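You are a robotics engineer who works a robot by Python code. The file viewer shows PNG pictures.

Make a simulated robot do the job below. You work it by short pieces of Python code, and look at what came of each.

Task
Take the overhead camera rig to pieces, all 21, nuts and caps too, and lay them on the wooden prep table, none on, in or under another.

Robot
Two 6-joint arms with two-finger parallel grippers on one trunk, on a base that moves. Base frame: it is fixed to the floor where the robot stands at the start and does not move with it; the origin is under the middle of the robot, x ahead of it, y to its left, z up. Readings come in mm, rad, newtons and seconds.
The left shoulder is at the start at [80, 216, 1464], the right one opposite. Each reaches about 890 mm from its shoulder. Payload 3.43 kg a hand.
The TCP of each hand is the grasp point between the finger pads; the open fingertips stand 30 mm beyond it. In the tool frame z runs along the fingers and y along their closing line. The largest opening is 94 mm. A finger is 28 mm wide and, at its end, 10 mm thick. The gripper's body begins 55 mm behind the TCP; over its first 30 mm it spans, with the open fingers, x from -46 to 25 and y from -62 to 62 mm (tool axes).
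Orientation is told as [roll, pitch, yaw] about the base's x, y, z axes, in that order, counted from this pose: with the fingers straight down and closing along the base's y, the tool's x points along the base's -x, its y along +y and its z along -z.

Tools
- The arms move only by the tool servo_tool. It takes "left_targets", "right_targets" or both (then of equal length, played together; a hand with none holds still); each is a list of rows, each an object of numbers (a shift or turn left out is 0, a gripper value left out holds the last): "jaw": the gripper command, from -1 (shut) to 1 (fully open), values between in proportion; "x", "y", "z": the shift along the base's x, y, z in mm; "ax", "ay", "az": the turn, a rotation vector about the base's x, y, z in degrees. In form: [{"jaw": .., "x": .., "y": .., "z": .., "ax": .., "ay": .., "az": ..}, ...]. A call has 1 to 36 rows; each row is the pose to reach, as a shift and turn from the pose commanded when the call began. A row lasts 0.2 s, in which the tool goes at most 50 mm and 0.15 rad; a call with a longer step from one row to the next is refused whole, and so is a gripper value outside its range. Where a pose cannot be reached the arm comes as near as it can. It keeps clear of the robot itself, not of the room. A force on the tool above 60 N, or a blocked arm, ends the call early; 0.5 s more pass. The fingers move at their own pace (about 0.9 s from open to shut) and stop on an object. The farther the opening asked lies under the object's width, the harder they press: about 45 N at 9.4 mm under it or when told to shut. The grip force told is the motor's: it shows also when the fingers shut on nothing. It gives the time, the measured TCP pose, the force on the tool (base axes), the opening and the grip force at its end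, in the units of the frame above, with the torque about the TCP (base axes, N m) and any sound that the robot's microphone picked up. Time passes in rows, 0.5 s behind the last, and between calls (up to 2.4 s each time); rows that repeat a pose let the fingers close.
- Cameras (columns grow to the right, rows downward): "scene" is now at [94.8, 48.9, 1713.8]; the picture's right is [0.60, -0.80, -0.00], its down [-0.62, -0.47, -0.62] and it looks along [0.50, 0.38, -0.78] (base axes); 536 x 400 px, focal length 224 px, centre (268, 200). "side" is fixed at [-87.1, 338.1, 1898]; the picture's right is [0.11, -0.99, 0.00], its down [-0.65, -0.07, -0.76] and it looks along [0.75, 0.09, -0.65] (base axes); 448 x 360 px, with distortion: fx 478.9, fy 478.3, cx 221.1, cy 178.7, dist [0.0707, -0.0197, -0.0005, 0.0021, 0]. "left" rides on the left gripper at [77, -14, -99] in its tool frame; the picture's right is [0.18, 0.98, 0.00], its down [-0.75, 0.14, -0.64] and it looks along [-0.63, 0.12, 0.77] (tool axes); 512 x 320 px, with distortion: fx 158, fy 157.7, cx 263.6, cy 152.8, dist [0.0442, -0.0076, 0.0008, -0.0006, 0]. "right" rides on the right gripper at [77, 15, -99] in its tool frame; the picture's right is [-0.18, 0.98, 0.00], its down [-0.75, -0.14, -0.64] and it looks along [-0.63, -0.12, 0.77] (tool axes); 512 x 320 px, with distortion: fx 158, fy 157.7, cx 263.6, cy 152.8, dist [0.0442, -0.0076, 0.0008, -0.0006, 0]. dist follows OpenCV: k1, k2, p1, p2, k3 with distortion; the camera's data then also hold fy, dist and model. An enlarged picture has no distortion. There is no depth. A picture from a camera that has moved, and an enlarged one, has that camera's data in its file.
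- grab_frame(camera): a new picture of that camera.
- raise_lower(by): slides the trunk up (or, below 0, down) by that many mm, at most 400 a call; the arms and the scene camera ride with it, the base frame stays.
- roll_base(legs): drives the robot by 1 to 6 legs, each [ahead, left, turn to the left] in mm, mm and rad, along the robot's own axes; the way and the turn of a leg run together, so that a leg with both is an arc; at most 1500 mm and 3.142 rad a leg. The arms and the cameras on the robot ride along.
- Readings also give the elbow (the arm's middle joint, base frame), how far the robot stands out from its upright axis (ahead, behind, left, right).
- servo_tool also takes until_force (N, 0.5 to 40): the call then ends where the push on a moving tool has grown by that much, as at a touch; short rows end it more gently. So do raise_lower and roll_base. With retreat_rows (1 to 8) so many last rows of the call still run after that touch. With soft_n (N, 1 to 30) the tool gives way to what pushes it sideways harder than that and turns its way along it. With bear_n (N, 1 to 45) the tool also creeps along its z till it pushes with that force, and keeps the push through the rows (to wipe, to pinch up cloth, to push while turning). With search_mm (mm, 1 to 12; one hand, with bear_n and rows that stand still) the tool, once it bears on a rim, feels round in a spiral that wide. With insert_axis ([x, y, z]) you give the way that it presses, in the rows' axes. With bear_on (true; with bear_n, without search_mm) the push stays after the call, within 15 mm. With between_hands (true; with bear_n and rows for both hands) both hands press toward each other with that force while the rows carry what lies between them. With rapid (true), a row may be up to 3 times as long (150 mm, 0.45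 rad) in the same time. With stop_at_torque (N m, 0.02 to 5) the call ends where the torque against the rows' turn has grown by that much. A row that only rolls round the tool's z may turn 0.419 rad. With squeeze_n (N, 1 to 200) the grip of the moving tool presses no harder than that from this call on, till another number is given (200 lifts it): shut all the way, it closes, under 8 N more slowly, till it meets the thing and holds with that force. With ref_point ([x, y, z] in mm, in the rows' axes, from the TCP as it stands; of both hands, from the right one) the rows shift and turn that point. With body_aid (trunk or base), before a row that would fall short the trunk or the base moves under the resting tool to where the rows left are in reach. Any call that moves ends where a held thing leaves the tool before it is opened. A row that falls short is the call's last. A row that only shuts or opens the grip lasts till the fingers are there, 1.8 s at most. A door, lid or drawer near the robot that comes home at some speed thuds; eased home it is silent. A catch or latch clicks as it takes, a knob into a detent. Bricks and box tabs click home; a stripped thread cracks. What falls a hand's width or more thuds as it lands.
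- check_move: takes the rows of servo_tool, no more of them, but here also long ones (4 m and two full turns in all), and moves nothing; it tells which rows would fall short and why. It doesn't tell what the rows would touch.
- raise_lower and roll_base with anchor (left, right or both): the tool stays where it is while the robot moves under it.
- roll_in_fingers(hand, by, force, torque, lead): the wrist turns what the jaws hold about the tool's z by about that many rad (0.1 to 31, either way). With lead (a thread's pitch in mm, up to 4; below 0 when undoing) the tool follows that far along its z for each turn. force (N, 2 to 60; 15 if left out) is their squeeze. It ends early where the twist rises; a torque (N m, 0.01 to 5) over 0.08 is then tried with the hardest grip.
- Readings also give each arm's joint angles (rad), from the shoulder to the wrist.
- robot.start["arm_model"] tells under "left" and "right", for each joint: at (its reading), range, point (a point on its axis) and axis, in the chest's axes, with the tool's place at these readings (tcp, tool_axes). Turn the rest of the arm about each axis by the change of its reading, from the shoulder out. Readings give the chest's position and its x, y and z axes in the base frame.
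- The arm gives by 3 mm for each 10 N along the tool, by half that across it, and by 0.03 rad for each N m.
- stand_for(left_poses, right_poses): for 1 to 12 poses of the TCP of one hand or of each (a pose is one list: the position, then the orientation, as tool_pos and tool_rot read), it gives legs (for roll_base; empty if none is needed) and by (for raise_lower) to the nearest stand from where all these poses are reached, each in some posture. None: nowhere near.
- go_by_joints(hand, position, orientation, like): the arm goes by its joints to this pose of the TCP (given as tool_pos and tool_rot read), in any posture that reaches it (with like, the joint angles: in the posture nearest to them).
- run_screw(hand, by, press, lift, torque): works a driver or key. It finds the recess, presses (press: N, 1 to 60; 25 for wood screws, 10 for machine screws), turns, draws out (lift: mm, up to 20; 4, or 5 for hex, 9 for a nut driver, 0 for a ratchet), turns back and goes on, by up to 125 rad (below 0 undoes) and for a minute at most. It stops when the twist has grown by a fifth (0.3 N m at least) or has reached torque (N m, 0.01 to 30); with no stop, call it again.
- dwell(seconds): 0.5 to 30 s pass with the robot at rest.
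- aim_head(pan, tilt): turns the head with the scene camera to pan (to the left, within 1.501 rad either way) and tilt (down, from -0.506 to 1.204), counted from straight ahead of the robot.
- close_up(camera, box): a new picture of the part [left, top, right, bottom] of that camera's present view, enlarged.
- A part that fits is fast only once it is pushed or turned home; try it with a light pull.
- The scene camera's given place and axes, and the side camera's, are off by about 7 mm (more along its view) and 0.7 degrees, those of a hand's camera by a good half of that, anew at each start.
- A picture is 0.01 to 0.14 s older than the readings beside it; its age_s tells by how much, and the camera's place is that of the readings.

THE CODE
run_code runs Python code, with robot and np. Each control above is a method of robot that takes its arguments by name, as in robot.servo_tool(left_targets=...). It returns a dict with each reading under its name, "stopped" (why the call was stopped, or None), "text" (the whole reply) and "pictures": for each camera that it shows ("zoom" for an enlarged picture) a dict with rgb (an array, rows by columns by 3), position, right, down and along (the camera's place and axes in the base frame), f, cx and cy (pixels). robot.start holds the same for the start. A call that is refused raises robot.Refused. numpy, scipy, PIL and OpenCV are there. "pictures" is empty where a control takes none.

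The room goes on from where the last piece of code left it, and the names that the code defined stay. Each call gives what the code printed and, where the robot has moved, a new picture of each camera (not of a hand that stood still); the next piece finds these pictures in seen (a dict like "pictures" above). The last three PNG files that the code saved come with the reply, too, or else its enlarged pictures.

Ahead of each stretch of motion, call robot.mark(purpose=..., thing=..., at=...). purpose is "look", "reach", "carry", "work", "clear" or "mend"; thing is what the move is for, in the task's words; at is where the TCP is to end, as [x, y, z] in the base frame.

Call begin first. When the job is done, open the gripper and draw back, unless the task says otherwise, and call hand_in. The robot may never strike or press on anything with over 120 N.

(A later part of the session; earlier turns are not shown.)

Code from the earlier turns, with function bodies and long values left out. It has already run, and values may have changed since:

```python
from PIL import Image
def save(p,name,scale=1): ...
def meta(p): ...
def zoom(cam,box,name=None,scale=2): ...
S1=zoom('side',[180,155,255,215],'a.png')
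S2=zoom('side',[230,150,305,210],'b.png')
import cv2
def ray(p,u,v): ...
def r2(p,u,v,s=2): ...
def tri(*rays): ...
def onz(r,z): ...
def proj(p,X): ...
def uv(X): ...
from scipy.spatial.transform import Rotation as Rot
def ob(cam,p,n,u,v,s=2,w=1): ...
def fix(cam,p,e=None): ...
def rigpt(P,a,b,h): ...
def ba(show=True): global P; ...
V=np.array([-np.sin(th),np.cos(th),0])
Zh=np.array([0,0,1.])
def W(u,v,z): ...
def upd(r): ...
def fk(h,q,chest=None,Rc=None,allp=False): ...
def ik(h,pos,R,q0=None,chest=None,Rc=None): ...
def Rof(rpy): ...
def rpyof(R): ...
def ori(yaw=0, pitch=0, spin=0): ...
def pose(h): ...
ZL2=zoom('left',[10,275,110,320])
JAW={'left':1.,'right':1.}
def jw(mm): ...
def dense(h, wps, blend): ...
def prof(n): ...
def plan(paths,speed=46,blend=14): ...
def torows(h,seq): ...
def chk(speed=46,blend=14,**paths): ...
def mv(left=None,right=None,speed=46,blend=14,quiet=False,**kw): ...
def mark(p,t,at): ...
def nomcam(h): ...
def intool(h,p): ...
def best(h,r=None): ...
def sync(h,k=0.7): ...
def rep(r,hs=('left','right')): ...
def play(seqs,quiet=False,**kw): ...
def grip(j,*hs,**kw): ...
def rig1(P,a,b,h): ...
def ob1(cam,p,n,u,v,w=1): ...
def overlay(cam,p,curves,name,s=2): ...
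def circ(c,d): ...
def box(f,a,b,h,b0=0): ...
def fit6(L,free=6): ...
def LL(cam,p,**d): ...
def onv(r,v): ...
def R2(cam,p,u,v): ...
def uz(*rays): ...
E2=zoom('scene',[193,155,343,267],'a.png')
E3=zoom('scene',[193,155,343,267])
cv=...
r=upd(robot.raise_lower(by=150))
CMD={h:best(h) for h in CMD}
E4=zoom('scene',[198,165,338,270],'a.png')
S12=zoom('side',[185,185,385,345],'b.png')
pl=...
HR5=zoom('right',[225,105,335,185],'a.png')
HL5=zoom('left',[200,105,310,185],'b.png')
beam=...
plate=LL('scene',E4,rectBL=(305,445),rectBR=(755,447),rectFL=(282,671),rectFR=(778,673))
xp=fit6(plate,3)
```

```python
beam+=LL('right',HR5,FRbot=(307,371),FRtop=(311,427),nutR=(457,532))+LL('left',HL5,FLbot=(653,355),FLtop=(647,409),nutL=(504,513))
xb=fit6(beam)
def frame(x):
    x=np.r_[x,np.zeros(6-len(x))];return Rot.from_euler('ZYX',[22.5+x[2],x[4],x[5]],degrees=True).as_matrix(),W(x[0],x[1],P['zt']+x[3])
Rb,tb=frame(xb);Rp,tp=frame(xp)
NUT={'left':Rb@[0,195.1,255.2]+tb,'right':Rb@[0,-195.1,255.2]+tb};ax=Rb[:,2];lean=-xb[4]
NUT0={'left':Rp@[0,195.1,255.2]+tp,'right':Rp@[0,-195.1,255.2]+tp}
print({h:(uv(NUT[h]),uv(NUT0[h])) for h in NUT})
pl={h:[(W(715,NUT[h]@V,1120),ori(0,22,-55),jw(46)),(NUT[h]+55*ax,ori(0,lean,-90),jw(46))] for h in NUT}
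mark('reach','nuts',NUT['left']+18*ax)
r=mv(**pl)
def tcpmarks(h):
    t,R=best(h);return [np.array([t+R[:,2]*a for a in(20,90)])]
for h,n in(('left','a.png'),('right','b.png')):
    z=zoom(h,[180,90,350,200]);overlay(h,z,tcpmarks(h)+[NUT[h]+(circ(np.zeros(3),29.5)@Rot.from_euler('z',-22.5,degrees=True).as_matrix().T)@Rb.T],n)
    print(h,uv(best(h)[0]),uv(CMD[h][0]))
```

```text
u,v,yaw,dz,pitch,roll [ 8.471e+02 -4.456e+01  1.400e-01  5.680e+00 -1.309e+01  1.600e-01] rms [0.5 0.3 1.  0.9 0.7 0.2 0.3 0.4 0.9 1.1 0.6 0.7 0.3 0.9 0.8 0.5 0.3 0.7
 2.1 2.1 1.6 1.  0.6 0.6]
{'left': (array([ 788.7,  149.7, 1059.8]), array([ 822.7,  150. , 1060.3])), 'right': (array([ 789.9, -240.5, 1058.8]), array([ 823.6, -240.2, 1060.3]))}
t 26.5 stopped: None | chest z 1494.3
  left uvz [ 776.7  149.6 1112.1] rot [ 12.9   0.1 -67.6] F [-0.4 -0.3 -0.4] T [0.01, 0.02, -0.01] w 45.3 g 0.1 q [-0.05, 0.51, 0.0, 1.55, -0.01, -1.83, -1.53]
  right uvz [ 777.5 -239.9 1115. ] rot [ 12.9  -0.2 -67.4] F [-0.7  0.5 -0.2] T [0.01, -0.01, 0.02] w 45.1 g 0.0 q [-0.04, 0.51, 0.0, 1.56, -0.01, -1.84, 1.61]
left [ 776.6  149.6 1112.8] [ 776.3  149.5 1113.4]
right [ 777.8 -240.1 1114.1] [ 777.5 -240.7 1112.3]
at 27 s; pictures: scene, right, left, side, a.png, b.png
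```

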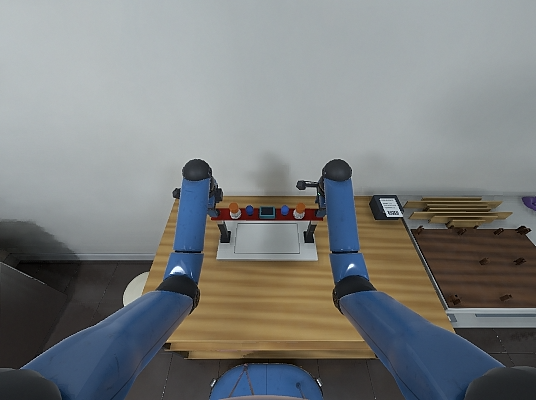

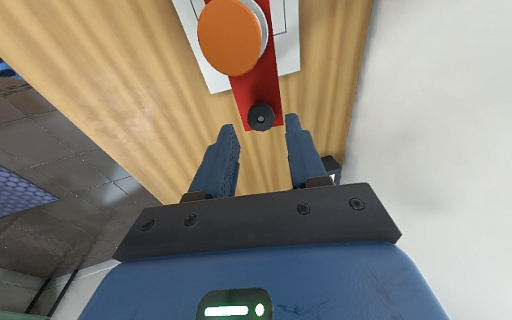

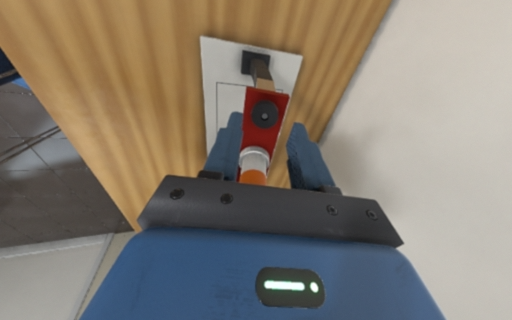

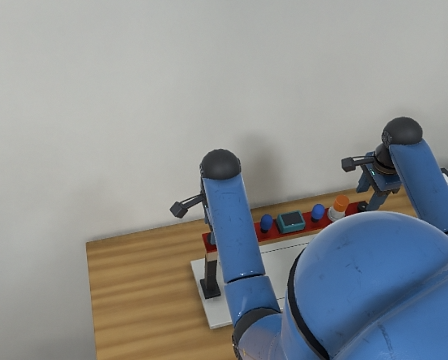

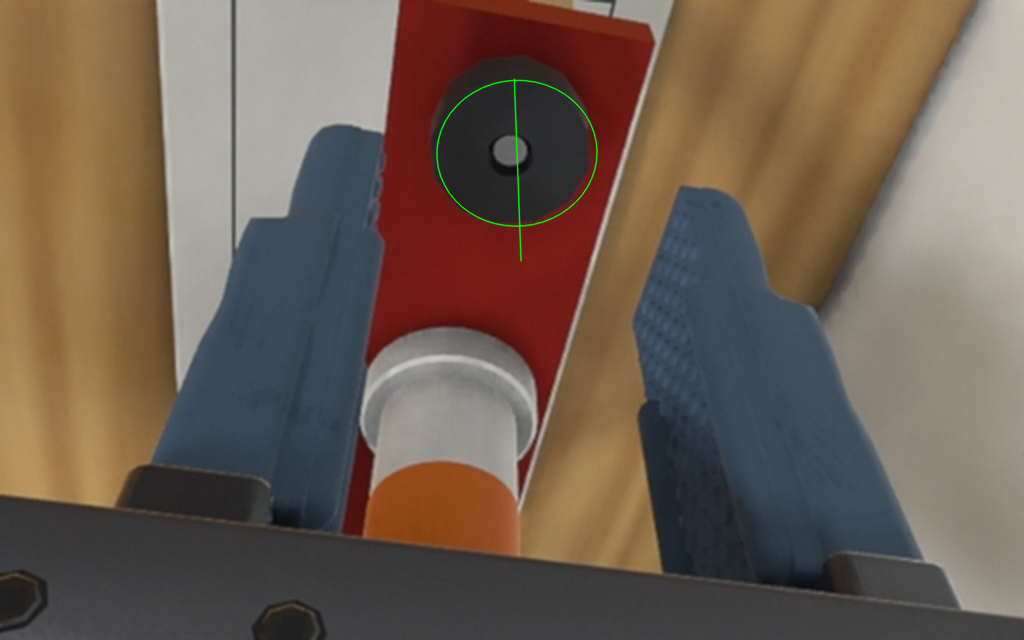

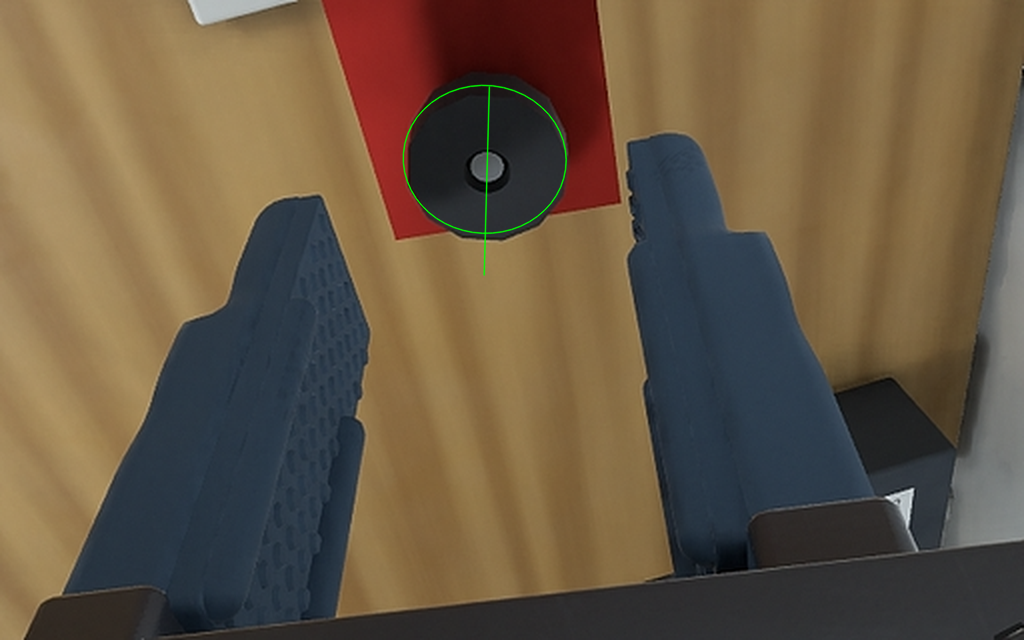

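```python
zl=zoom('left',[180,90,350,200]);zr=zoom('right',[180,90,350,200])
a=tri(R2('left',zl,511,155),R2('left',HL5,504,513));b=tri(R2('right',zr,488,170),R2('right',HR5,457,532));print(uv(a[0]),a[1],uv(b[0]),b[1])
NUT={'left':a[0],'right':b[0]}
sync('left',.6);sync('right',.6)
r=mv(**{h:[(NUT[h]+18.5*ax,ori(0,lean,-90))] for h in NUT},speed=18)
r=grip(-1,'left','right',squeeze_n=25)
mark('mend','overhead camera rig',NUT0['left']+18.5*Zh)
r=mv(**{h:[(NUT0[h]+18.5*Zh,ori(0,0,-90))] for h in NUT},speed=9,until_force=12)
for h,n in(('left','a.png'),('right','b.png')):
    z=zoom(h,[150,20,380,200],n);print(h,uv(best(h)[0]),uv(CMD[h][0]))
z=zoom('scene',[198,165,338,270],'c.png')
```

```text
[ 787.6  150.  1059.8] [0.1, 0.1] [ 790.4 -242.2 1058.3] [0.1, 0.1]
t 27.8 stopped: None | chest z 1494.3
  left uvz [ 783.2  149.4 1078. ] rot [ 13.1   0.1 -67.5] F [0.2 0.2 0.1] T [0.0, -0.02, 0.01] w 45.3 g 0.1 q [-0.05, 0.49, 0.0, 1.46, -0.01, -1.73, -1.53]
  right uvz [ 786.6 -239.5 1077. ] rot [ 12.8  -0.1 -67.3] F [ 0.7 -0.2  0. ] T [-0.01, 0.02, -0.01] w 45.1 g 0.1 q [-0.03, 0.5, 0.0, 1.46, -0.01, -1.73, 1.6]
t 29.9 stopped: None | chest z 1494.3
  left uvz [ 783.2  149.2 1077.8] rot [ 13.1   0.1 -67.6] F [ 1.1 -0.3  1.3] T [-0.02, 0.01, 0.03] w 29.0 g 22.4 q [-0.05, 0.49, 0.0, 1.47, -0.01, -1.73, -1.53]
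  right uvz [ 786.6 -239.5 1076.7] rot [ 12.8  -0.1 -67.6] F [ 0.1 -0.9  0.8] T [0.01, -0.04, 0.0] w 28.8 g 26.6 q [-0.04, 0.5, 0.0, 1.46, -0.01, -1.73, 1.61]
  >> ['left_mean force: [0.66, 0.43, 0.87]', 'right_mean force: [-0.45, -0.19, 0.04]']
t 32.3 stopped: None | chest z 1493.8
  left uvz [ 824.2  149.4 1079.4] rot [  0.2   0.  -67.7] F [0.6 3.1 3.6] T [0.12, -0.09, 0.01] w 29.0 g 22.3 q [-0.04, 0.77, 0.0, 0.99, 0.0, -1.76, -1.54]
  right uvz [ 823.6 -239.7 1077.4] rot [  0.2  -0.3 -67.6] F [ 0.4 -3.  -1. ] T [0.04, -0.1, -0.09] w 28.8 g 26.4 q [-0.03, 0.76, 0.0, 1.01, -0.0, -1.77, 1.61]
left [ 824.4  149.7 1079. ] [ 822.7  150.  1078.8]
right [ 823.5 -240.3 1077.9] [ 823.6 -240.2 1078.8]
at 32 s; pictures: scene, right, left, side, a.png, b.png, c.png
```

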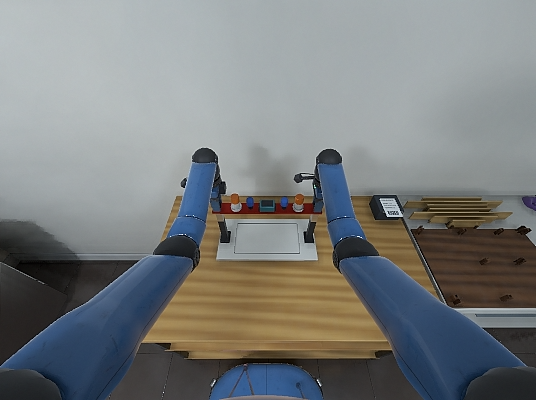

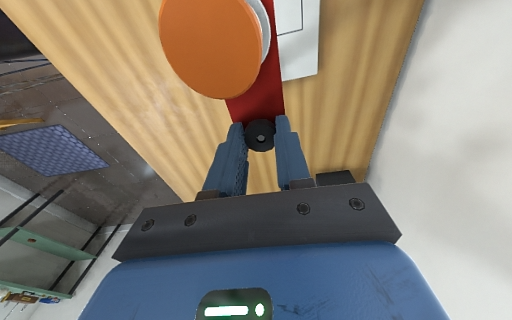

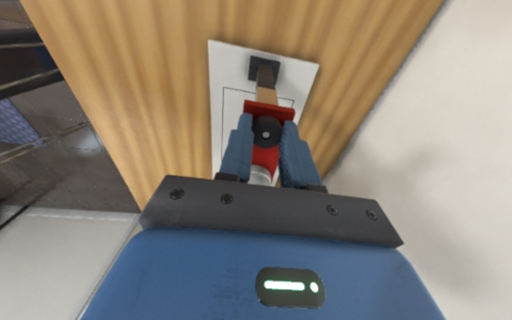

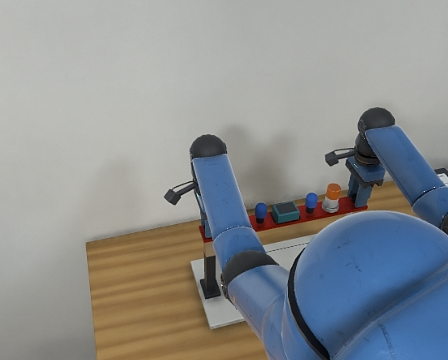

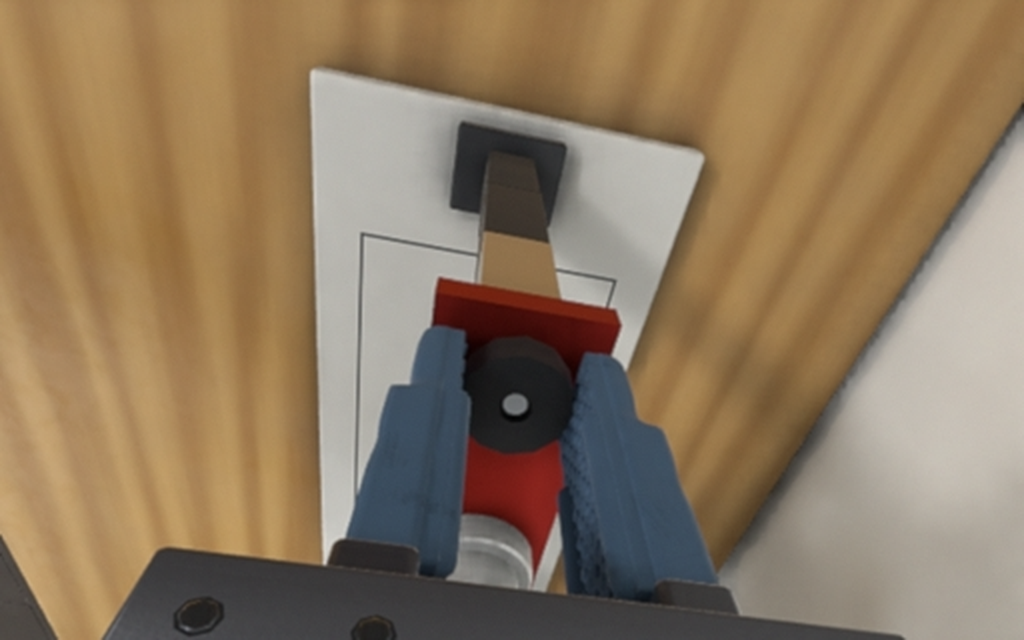

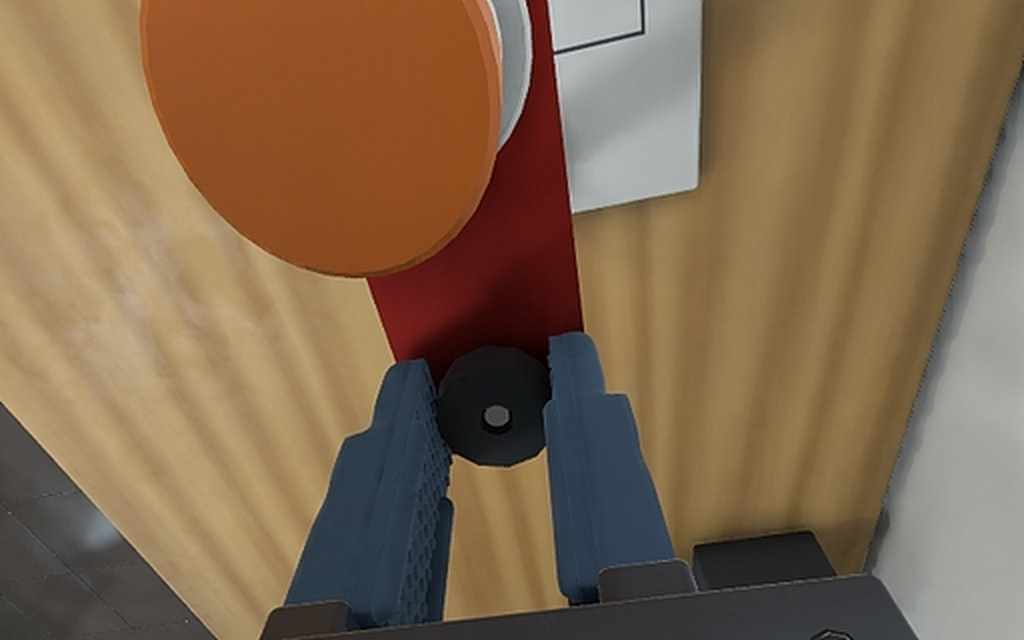

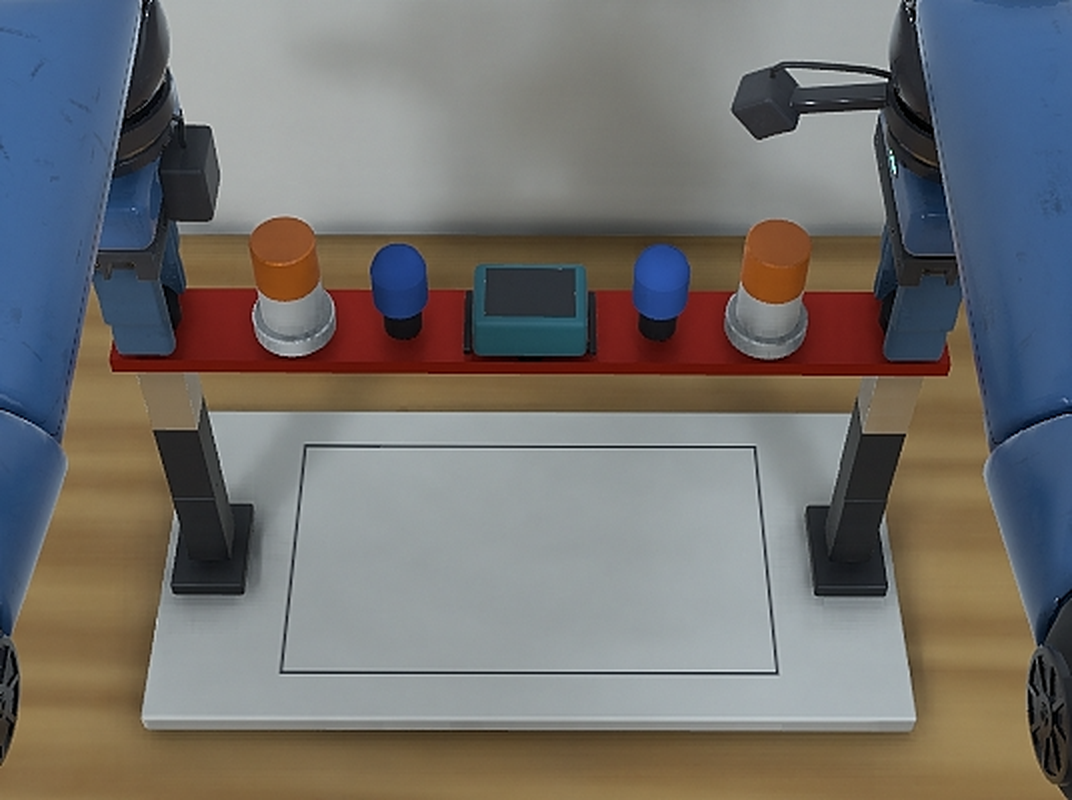

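```python
def intoolz(h,p,u,v,z):
    return onz(r2(fix(h,intool(h,p)),u,v),z)
zl=zoom('left',[150,20,380,200]);zr=zoom('right',[150,20,380,200])
print(intoolz('left',zl,515,409,18.5),intoolz('right',zr,497,421,18.5))
def spinseq(h,deg,dz=0,step=23.5,j=None):
    p,R=CMD[h];n=1
    while np.diff(np.r_[0,prof(n)]).max()*abs(deg)>step: n+=1
    a=-R[:,2]
    return [(p+a*dz*s,Rot.from_rotvec(a*np.radians(deg*s)).as_matrix()@R,JAW[h] if j is None else j) for s in prof(n)]
N0=zoom('right',[235,110,285,160])
mark('work','right nut',CMD['right'][0])
try:
    r=play({'right':spinseq('right',255,0.9)},stop_at_torque=0.8)
except robot.Refused as e: print(e)
N1=zoom('right',[235,110,285,160])
Image.fromarray(np.hstack([N0['rgb'],N1['rgb']])).save('a.png')
z=zoom('right',[150,20,380,200],'b.png')
z=zoom('scene',[268,180,348,240],'c.png')
```

```text
[ 0.2 -0.7 18.5] [-1.7  0.2 18.5]
t 35.3 stopped: None | chest z 1493.8
  right uvz [ 823.3 -239.2 1078.8] rot [   0.2    0.2 -172.5] F [ 0.6 -2.7 -2.1] T [0.0, -0.06, -0.01] w 28.8 g 26.2 q [-0.03, 0.76, 0.0, 1.01, -0.0, -1.77, -2.84]
at 35 s; pictures: scene, right, side, a.png, b.png, c.png
```

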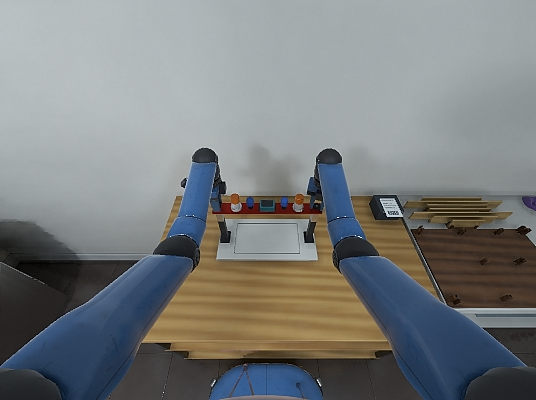

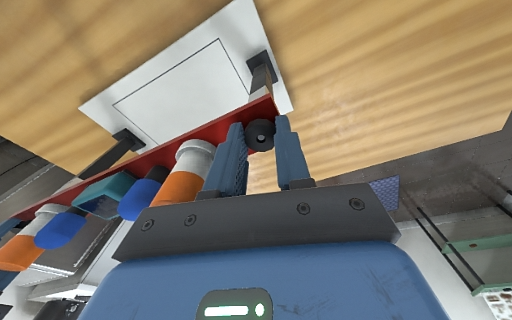

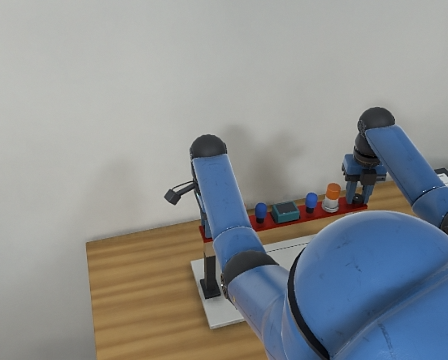

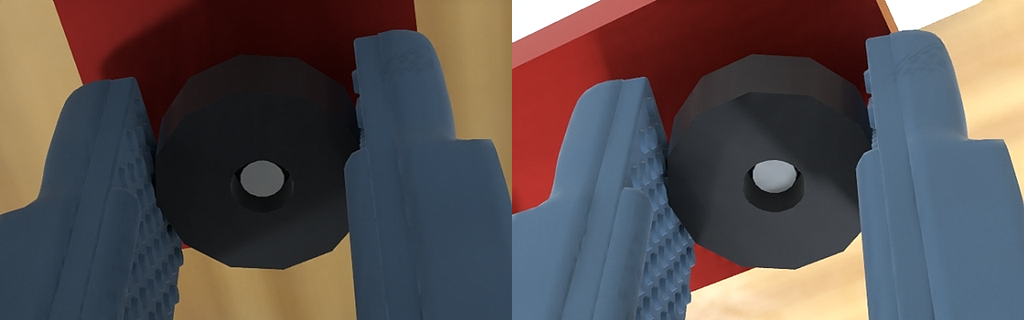

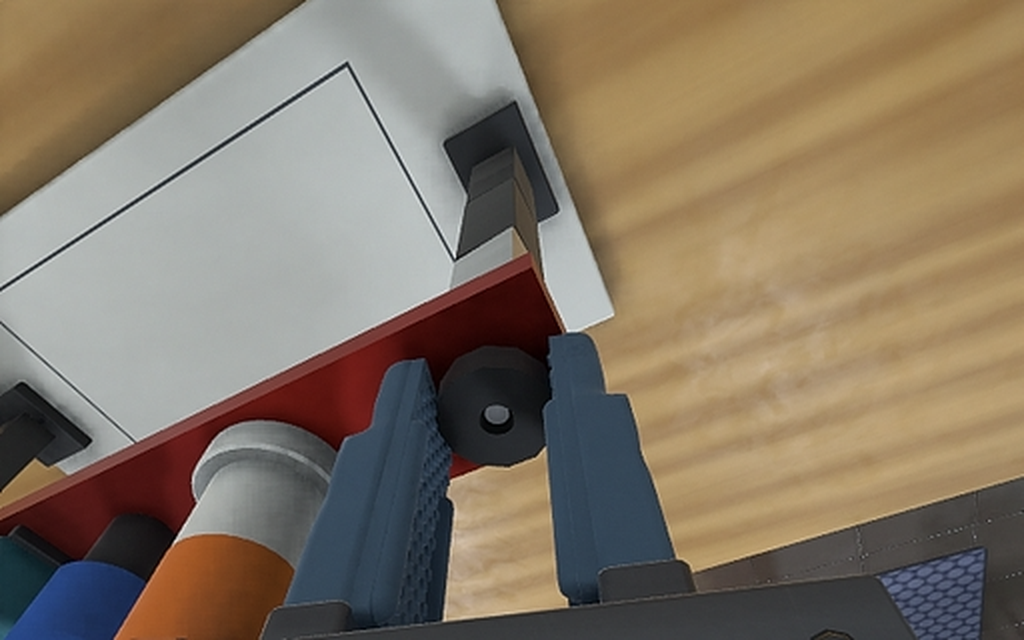

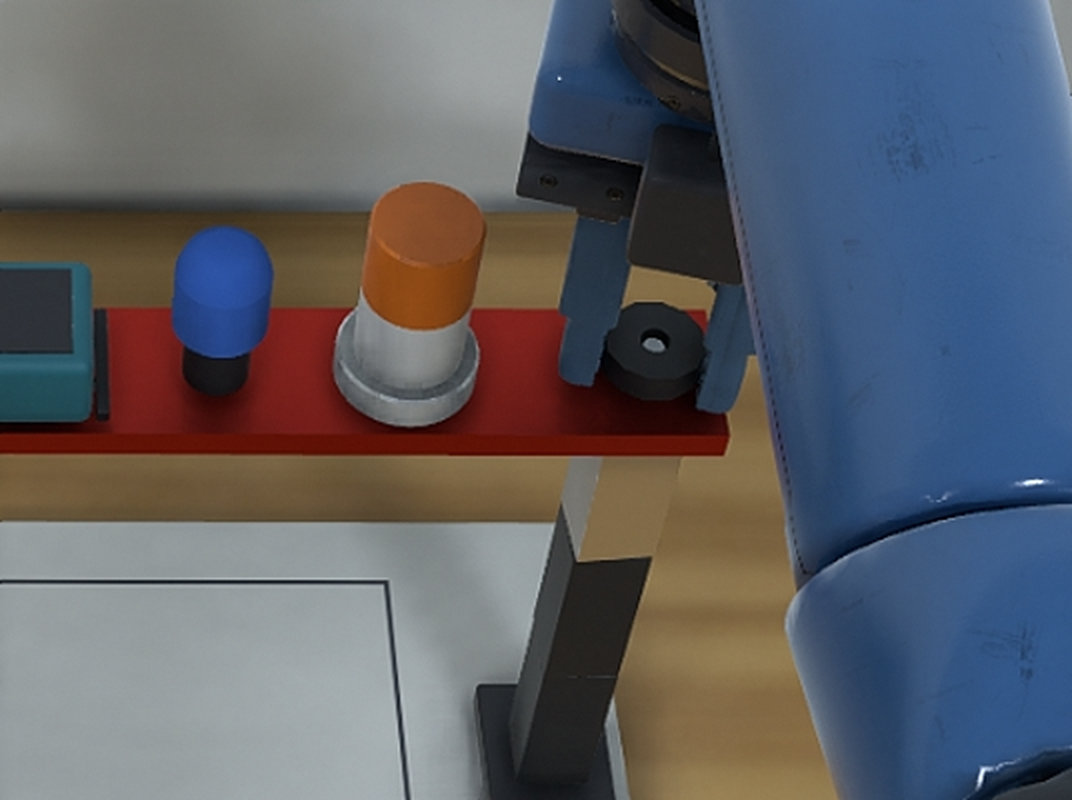

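```python
SP={'left':-90,'right':165};TURN={'left':0,'right':255}
XY={'left':W(822.0,150.3,0),'right':W(823.7,-240.9,0)};Z0={'left':1078.8,'right':1078.8}
PICS={'left':[zoom('left',[240,108,290,158])['rgb']],'right':[N0['rgb'],N1['rgb']]}
def nutpic(h):
    z=zoom(h,[240,108,290,158] if h=='left' else [235,110,285,160]);PICS[h].append(z['rgb'])
def strokeseq(h,to,z,n,j):
    p,R=CMD[h];e=XY[h]+z*Zh
    return [(p+(e-p)*s,ori(0,0,SP[h]+(to-SP[h])*s),j) for s in prof(n)]
def phase(a,b=None,pull=1.0):
    mark('work',a+' nut',CMD[a][0])
    s={a:[(*CMD[a],-1)]}
    if b: s[b]=[(*CMD[b],jw(39))]
    r=play(s,quiet=True)
    TURN[a]+=165-SP[a]
    s={a:strokeseq(a,165,Z0[a]+TURN[a]/360+pull,16,-1)}
    if b: s[b]=strokeseq(b,-165,Z0[b]+TURN[b]/360,16,jw(39))
    r=play(s,quiet=True);SP[a]=165
    if b: SP[b]=-165
    print(a,'turns',round(TURN[a]/360,2),'t',r['t'],'F',uv(np.array(r[a+'_wrist_force'])),'T',r[a+'_wrist_torque'],'w',r[a+'_gripper_width'],'pos',uv(best(a,r)[0]),r['stopped'],[l for l in r['text'].split('\n') if l.split(':')[0] not in robot.start and 'joints allow' not in l])
    nutpic(a);return r
def sheet(ims,name,cols=3):
    ims=[i[40:300,120:400] for i in ims]
    while len(ims)%cols: ims=ims+[ims[0]*0]
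    Image.fromarray(np.vstack([np.hstack(ims[i:i+cols]) for i in range(0,len(ims),cols)])).save(name)
r=phase('left','right')
if not r['stopped']: r=phase('right','left')
sheet(PICS['right']+PICS['left'],'a.png');z=zoom('scene',[198,165,338,270],'b.png')
```

```text
left turns 0.71 t 40.5 F [ 0.8 -0.3 -2.4] T [0.0, -0.01, 0.0] w 29.0 pos [ 822.2  149.4 1081.1] None []
right turns 1.62 t 45.8 F [1.  0.2 1.5] T [-0.04, -0.02, -0.06] w 29.1 pos [ 823.9 -240.2 1081.7] None []
at 46 s; pictures: scene, right, left, side, a.png, b.png
```

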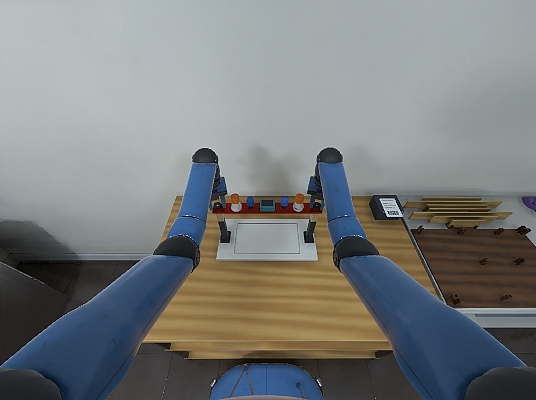

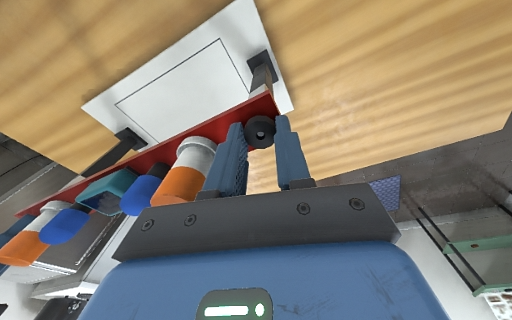

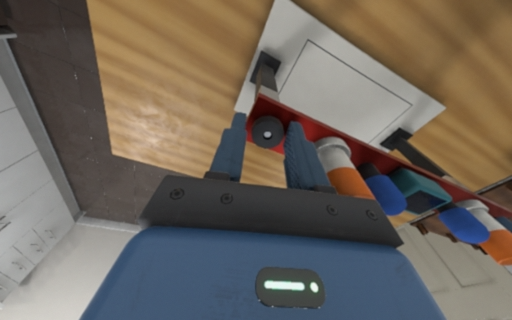

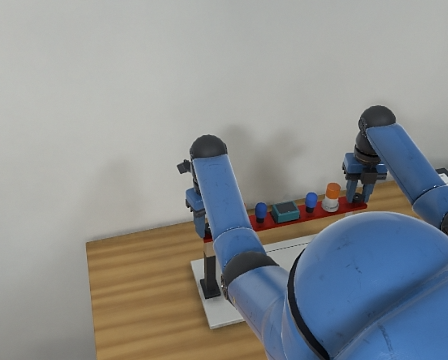

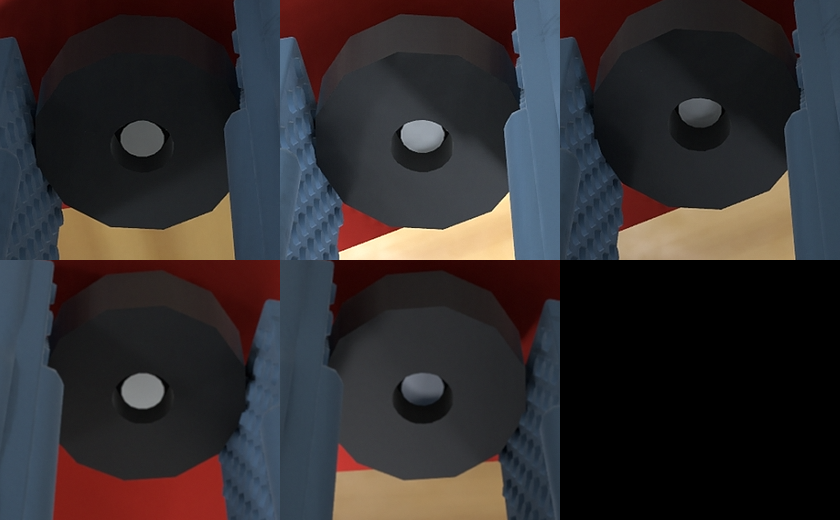

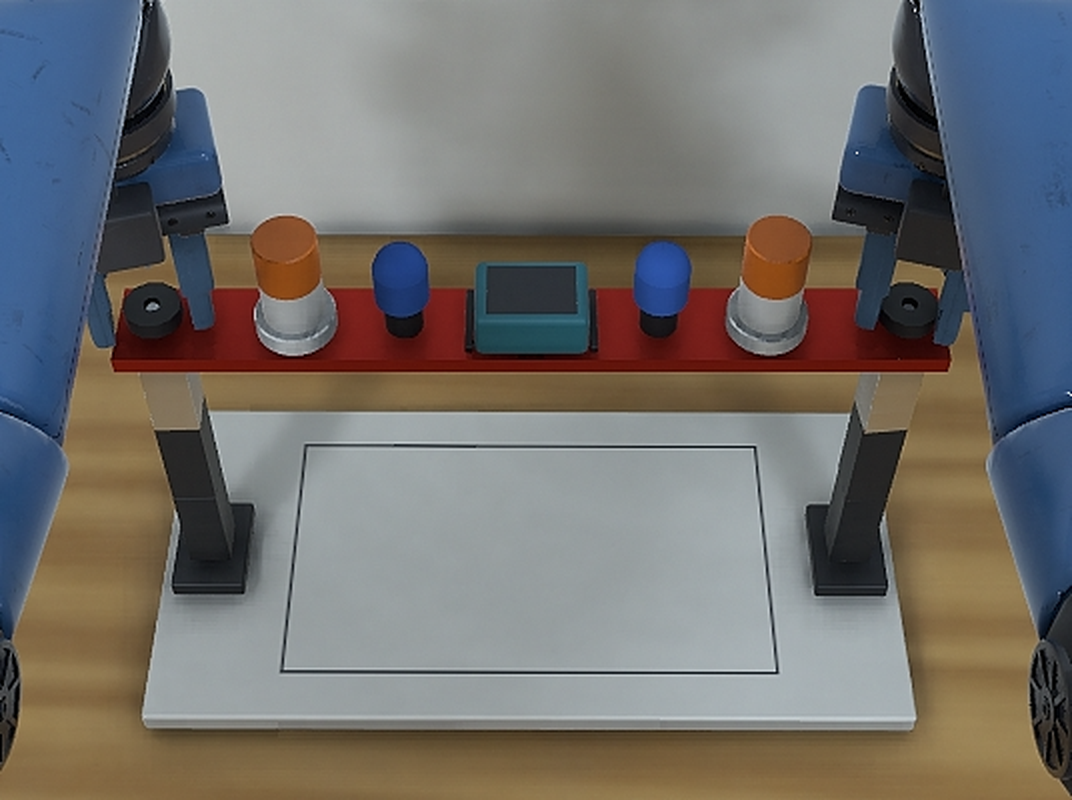

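```python
z=zoom('scene',[290,195,335,245],'a.png');z=zoom('right',[225,40,305,110],'b.png');z=zoom('left',[225,40,305,160],'c.png')
```

```text
at 46 s; pictures: a.png, b.png, c.png
```

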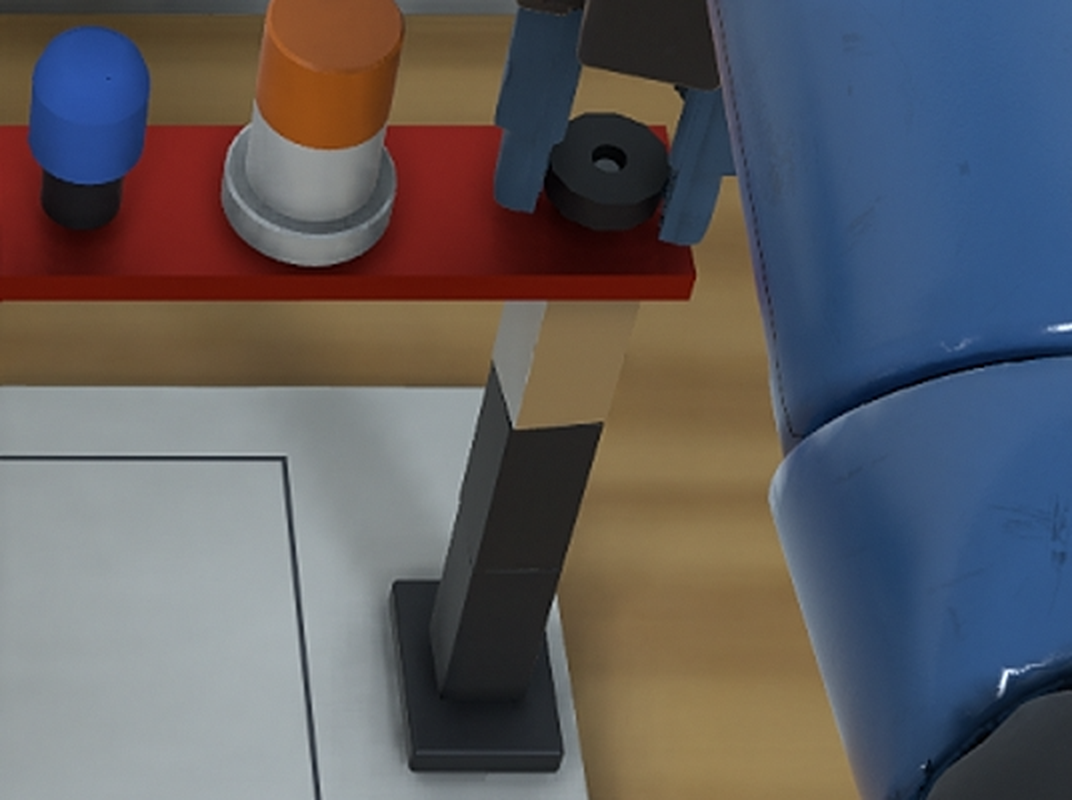

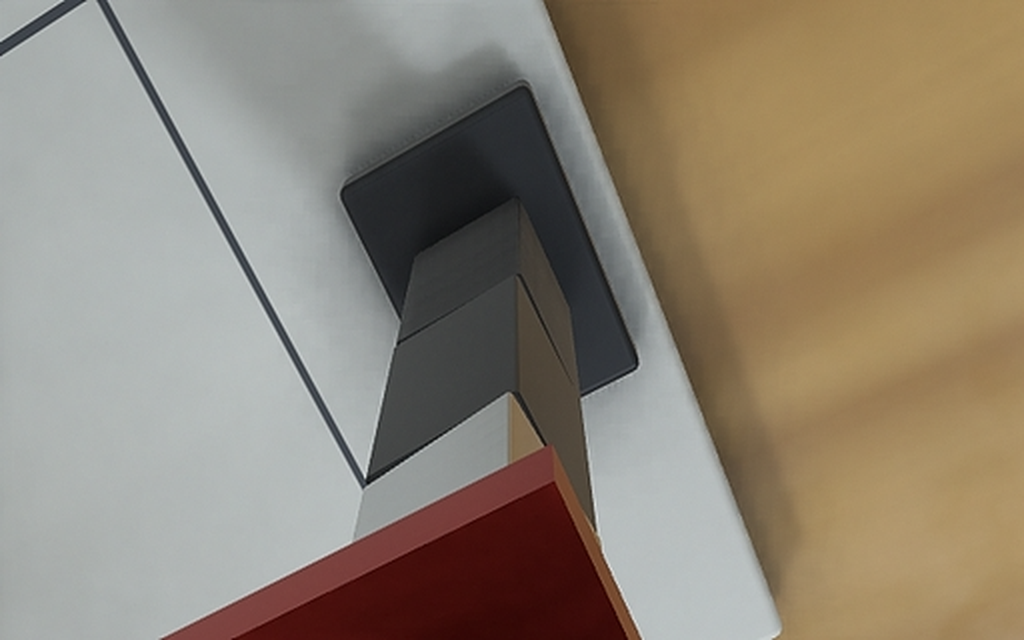

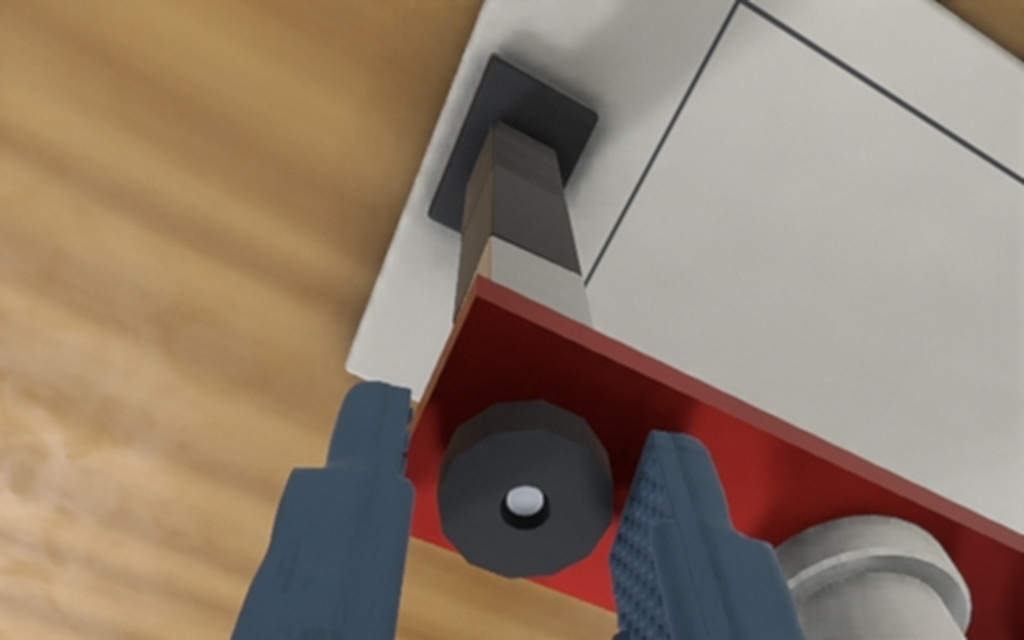

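```python
PITCH=1.4
def phase(a,b=None,pull=1.2):
    mark('work',a+' nut',CMD[a][0])
    s={a:[(*CMD[a],-1)]}
    if b: s[b]=[(*CMD[b],jw(39))]
    r=play(s,quiet=True)
    d=165-SP[a];TURN[a]+=d
    s={a:strokeseq(a,165,CMD[a][0][2]+d/360*PITCH+pull,16,-1)}
    if b: s[b]=strokeseq(b,-165,Z0[b]+TURN[b]/360*PITCH,16,jw(39))
    r=play(s,quiet=True);SP[a]=165
    if b: SP[b]=-165
    print(a,'turns',round(TURN[a]/360,2),'t',r['t'],'F',uv(np.array(r[a+'_wrist_force'])),'T',r[a+'_wrist_torque'],'w',r[a+'_gripper_width'],'pos',uv(best(a,r)[0]),r['stopped'],[l for l in r['text'].split('\n') if l.split(':')[0] not in robot.start and 'joints allow' not in l])
    nutpic(a);return r
Z0={'left':1078.2,'right':1078.2};XY['right']=W(823.3,-240.9,0)
r=phase('left','right')
if not r['stopped'] and r['left_wrist_force'][2]<-1.2: r=phase('right','left')
sheet(PICS['right'][-3:]+PICS['left'][-3:],'a.png');z=zoom('scene',[198,165,338,270],'b.png')
print(robot.grab_frame(camera='left')['text'])
```

```text
left turns 1.62 t 51.6 F [ 0.1 -0.6 -1.8] T [0.02, -0.06, -0.03] w 29.3 pos [ 821.5  151.  1080.2] None []
right turns 2.54 t 57.1 F [-0.3  0.2 -2.9] T [0.01, -0.04, -0.03] w 29.0 pos [ 823.2 -240.5 1082.9] None []
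taken
at 57 s; pictures: scene, side, a.png, b.png
```

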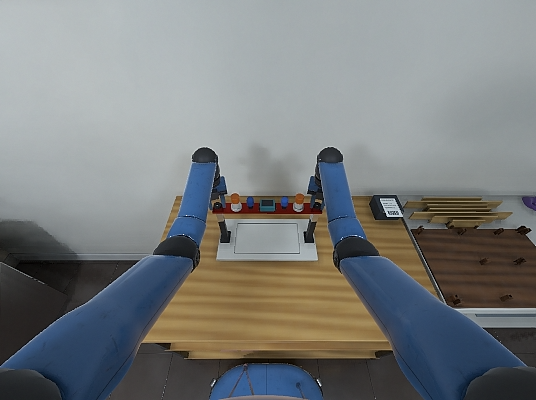

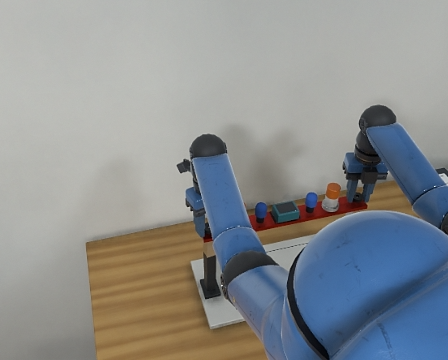

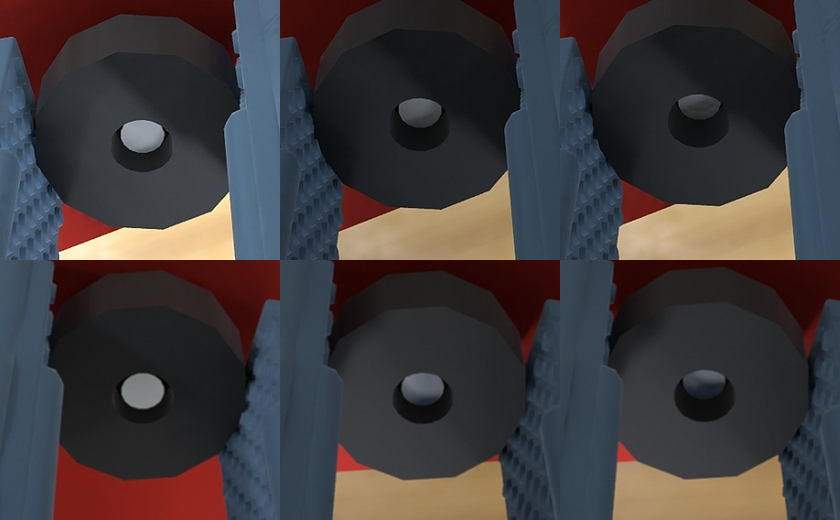

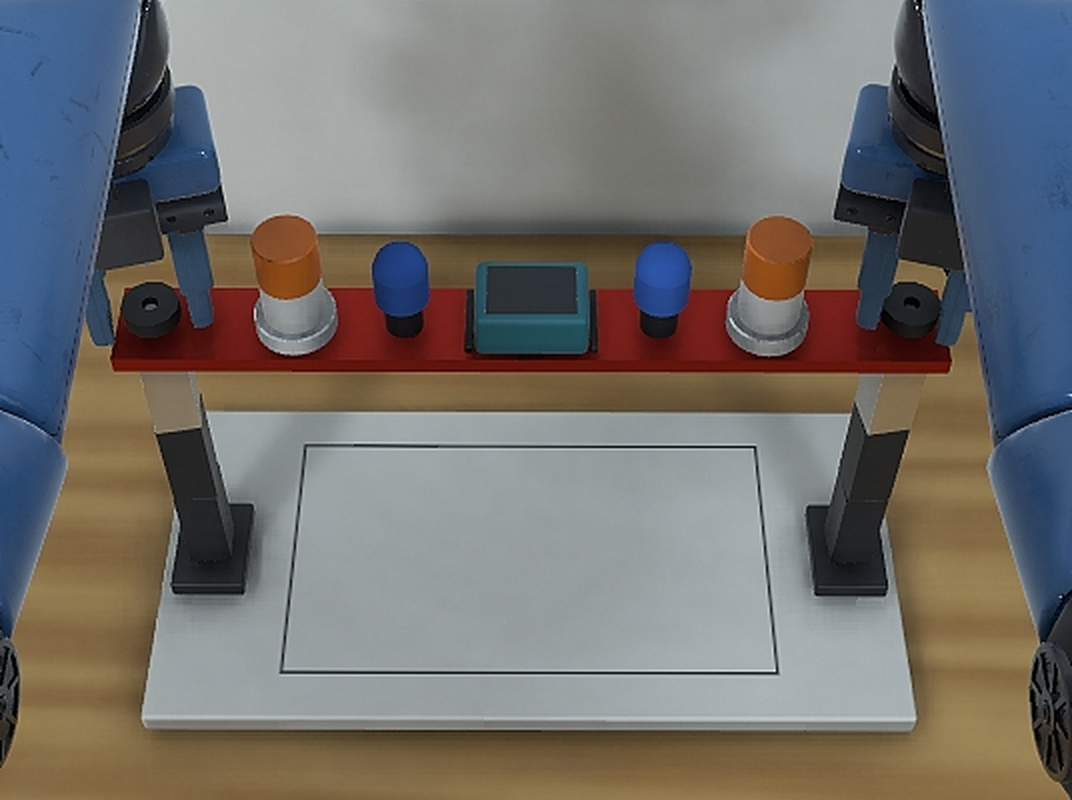

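```python
PITCH=1.25
for a,b in[('left','right'),('right','left')]*2:
    r=phase(a,b,1.3)
    if r['stopped'] or r[a+'_wrist_force'][2]>-1.1: break
sheet(PICS['right'][-3:]+PICS['left'][-3:],'a.png');z=zoom('scene',[198,165,338,270],'b.png')
```

```text
left turns 2.54 t 62.4 F [ 0.8  0.6 -3.7] T [0.06, -0.03, -0.02] w 29.1 pos [ 822.   150.3 1081.6] None []
right turns 3.46 t 67.8 F [-0.6 -0.5 -2.4] T [0.03, -0.07, 0.01] w 29.0 pos [ 821.6 -240.4 1081.8] None []
left turns 3.46 t 73.5 F [ 0.6 -0.  -0.4] T [0.01, -0.08, -0.01] w 29.2 pos [ 820.4  150.  1083.3] None []
at 74 s; pictures: scene, right, left, side, a.png, b.png
```

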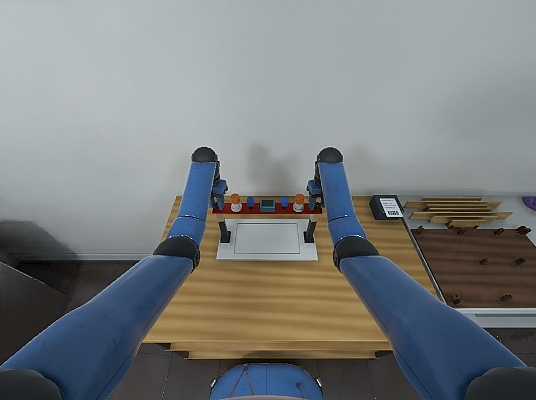

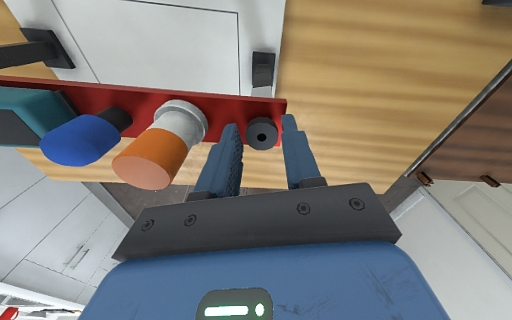

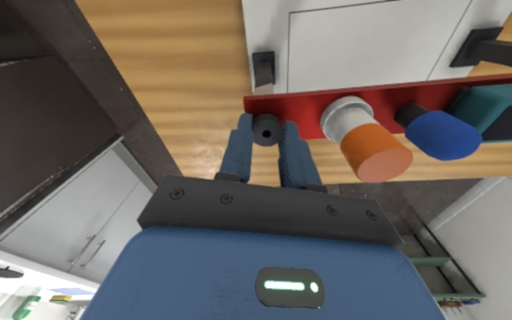

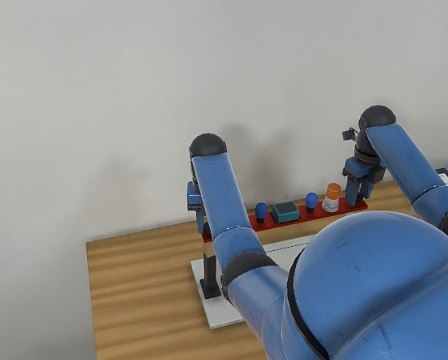

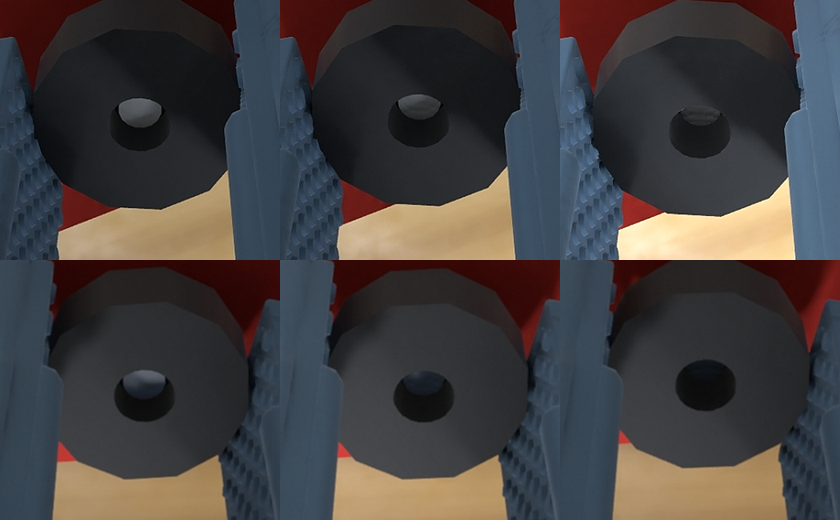

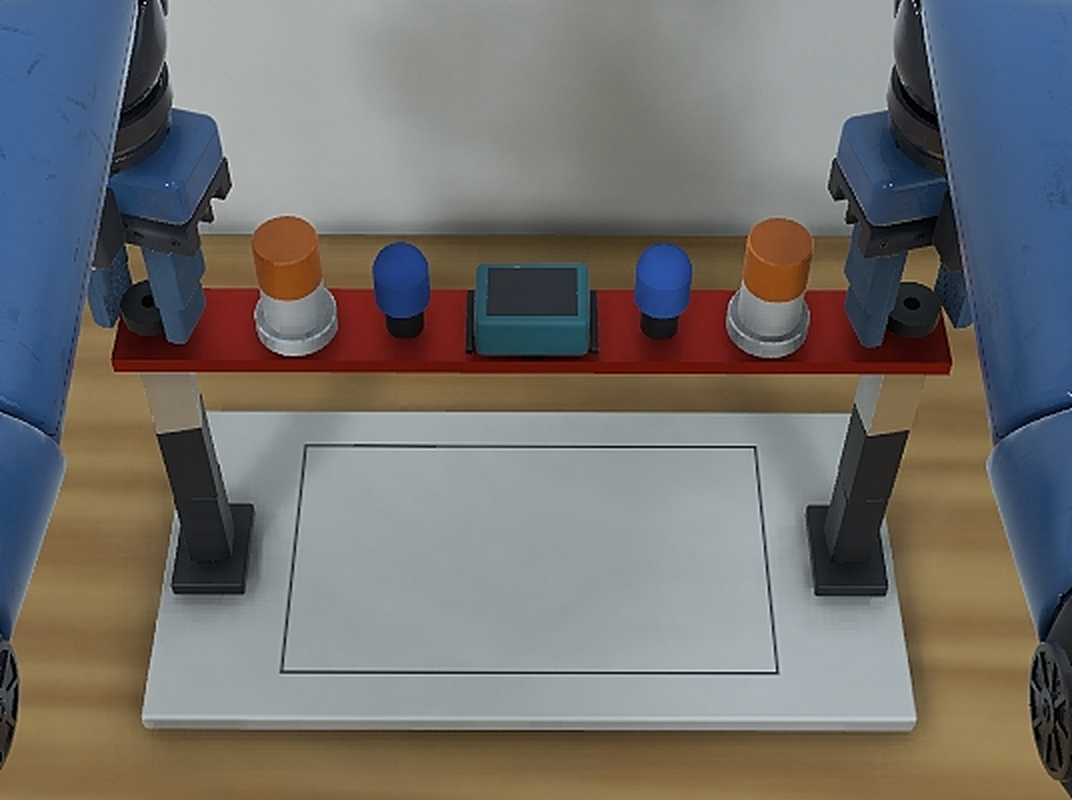

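```python
def sheet(ims,name,cols=4):
    ims=[cv2.resize((255*np.clip(i[115:235,205:325]/255.*2.2,0,1)**.7).astype(np.uint8),None,fx=2,fy=2,interpolation=cv2.INTER_CUBIC) for i in ims]
    while len(ims)%cols: ims=ims+[ims[0]*0]
    Image.fromarray(np.vstack([np.hstack(ims[i:i+cols]) for i in range(0,len(ims),cols)])).save(name)
sheet(PICS['right'][-4:]+PICS['left'][-4:],'a.png')
```

```text
at 74 s; pictures: a.png
```

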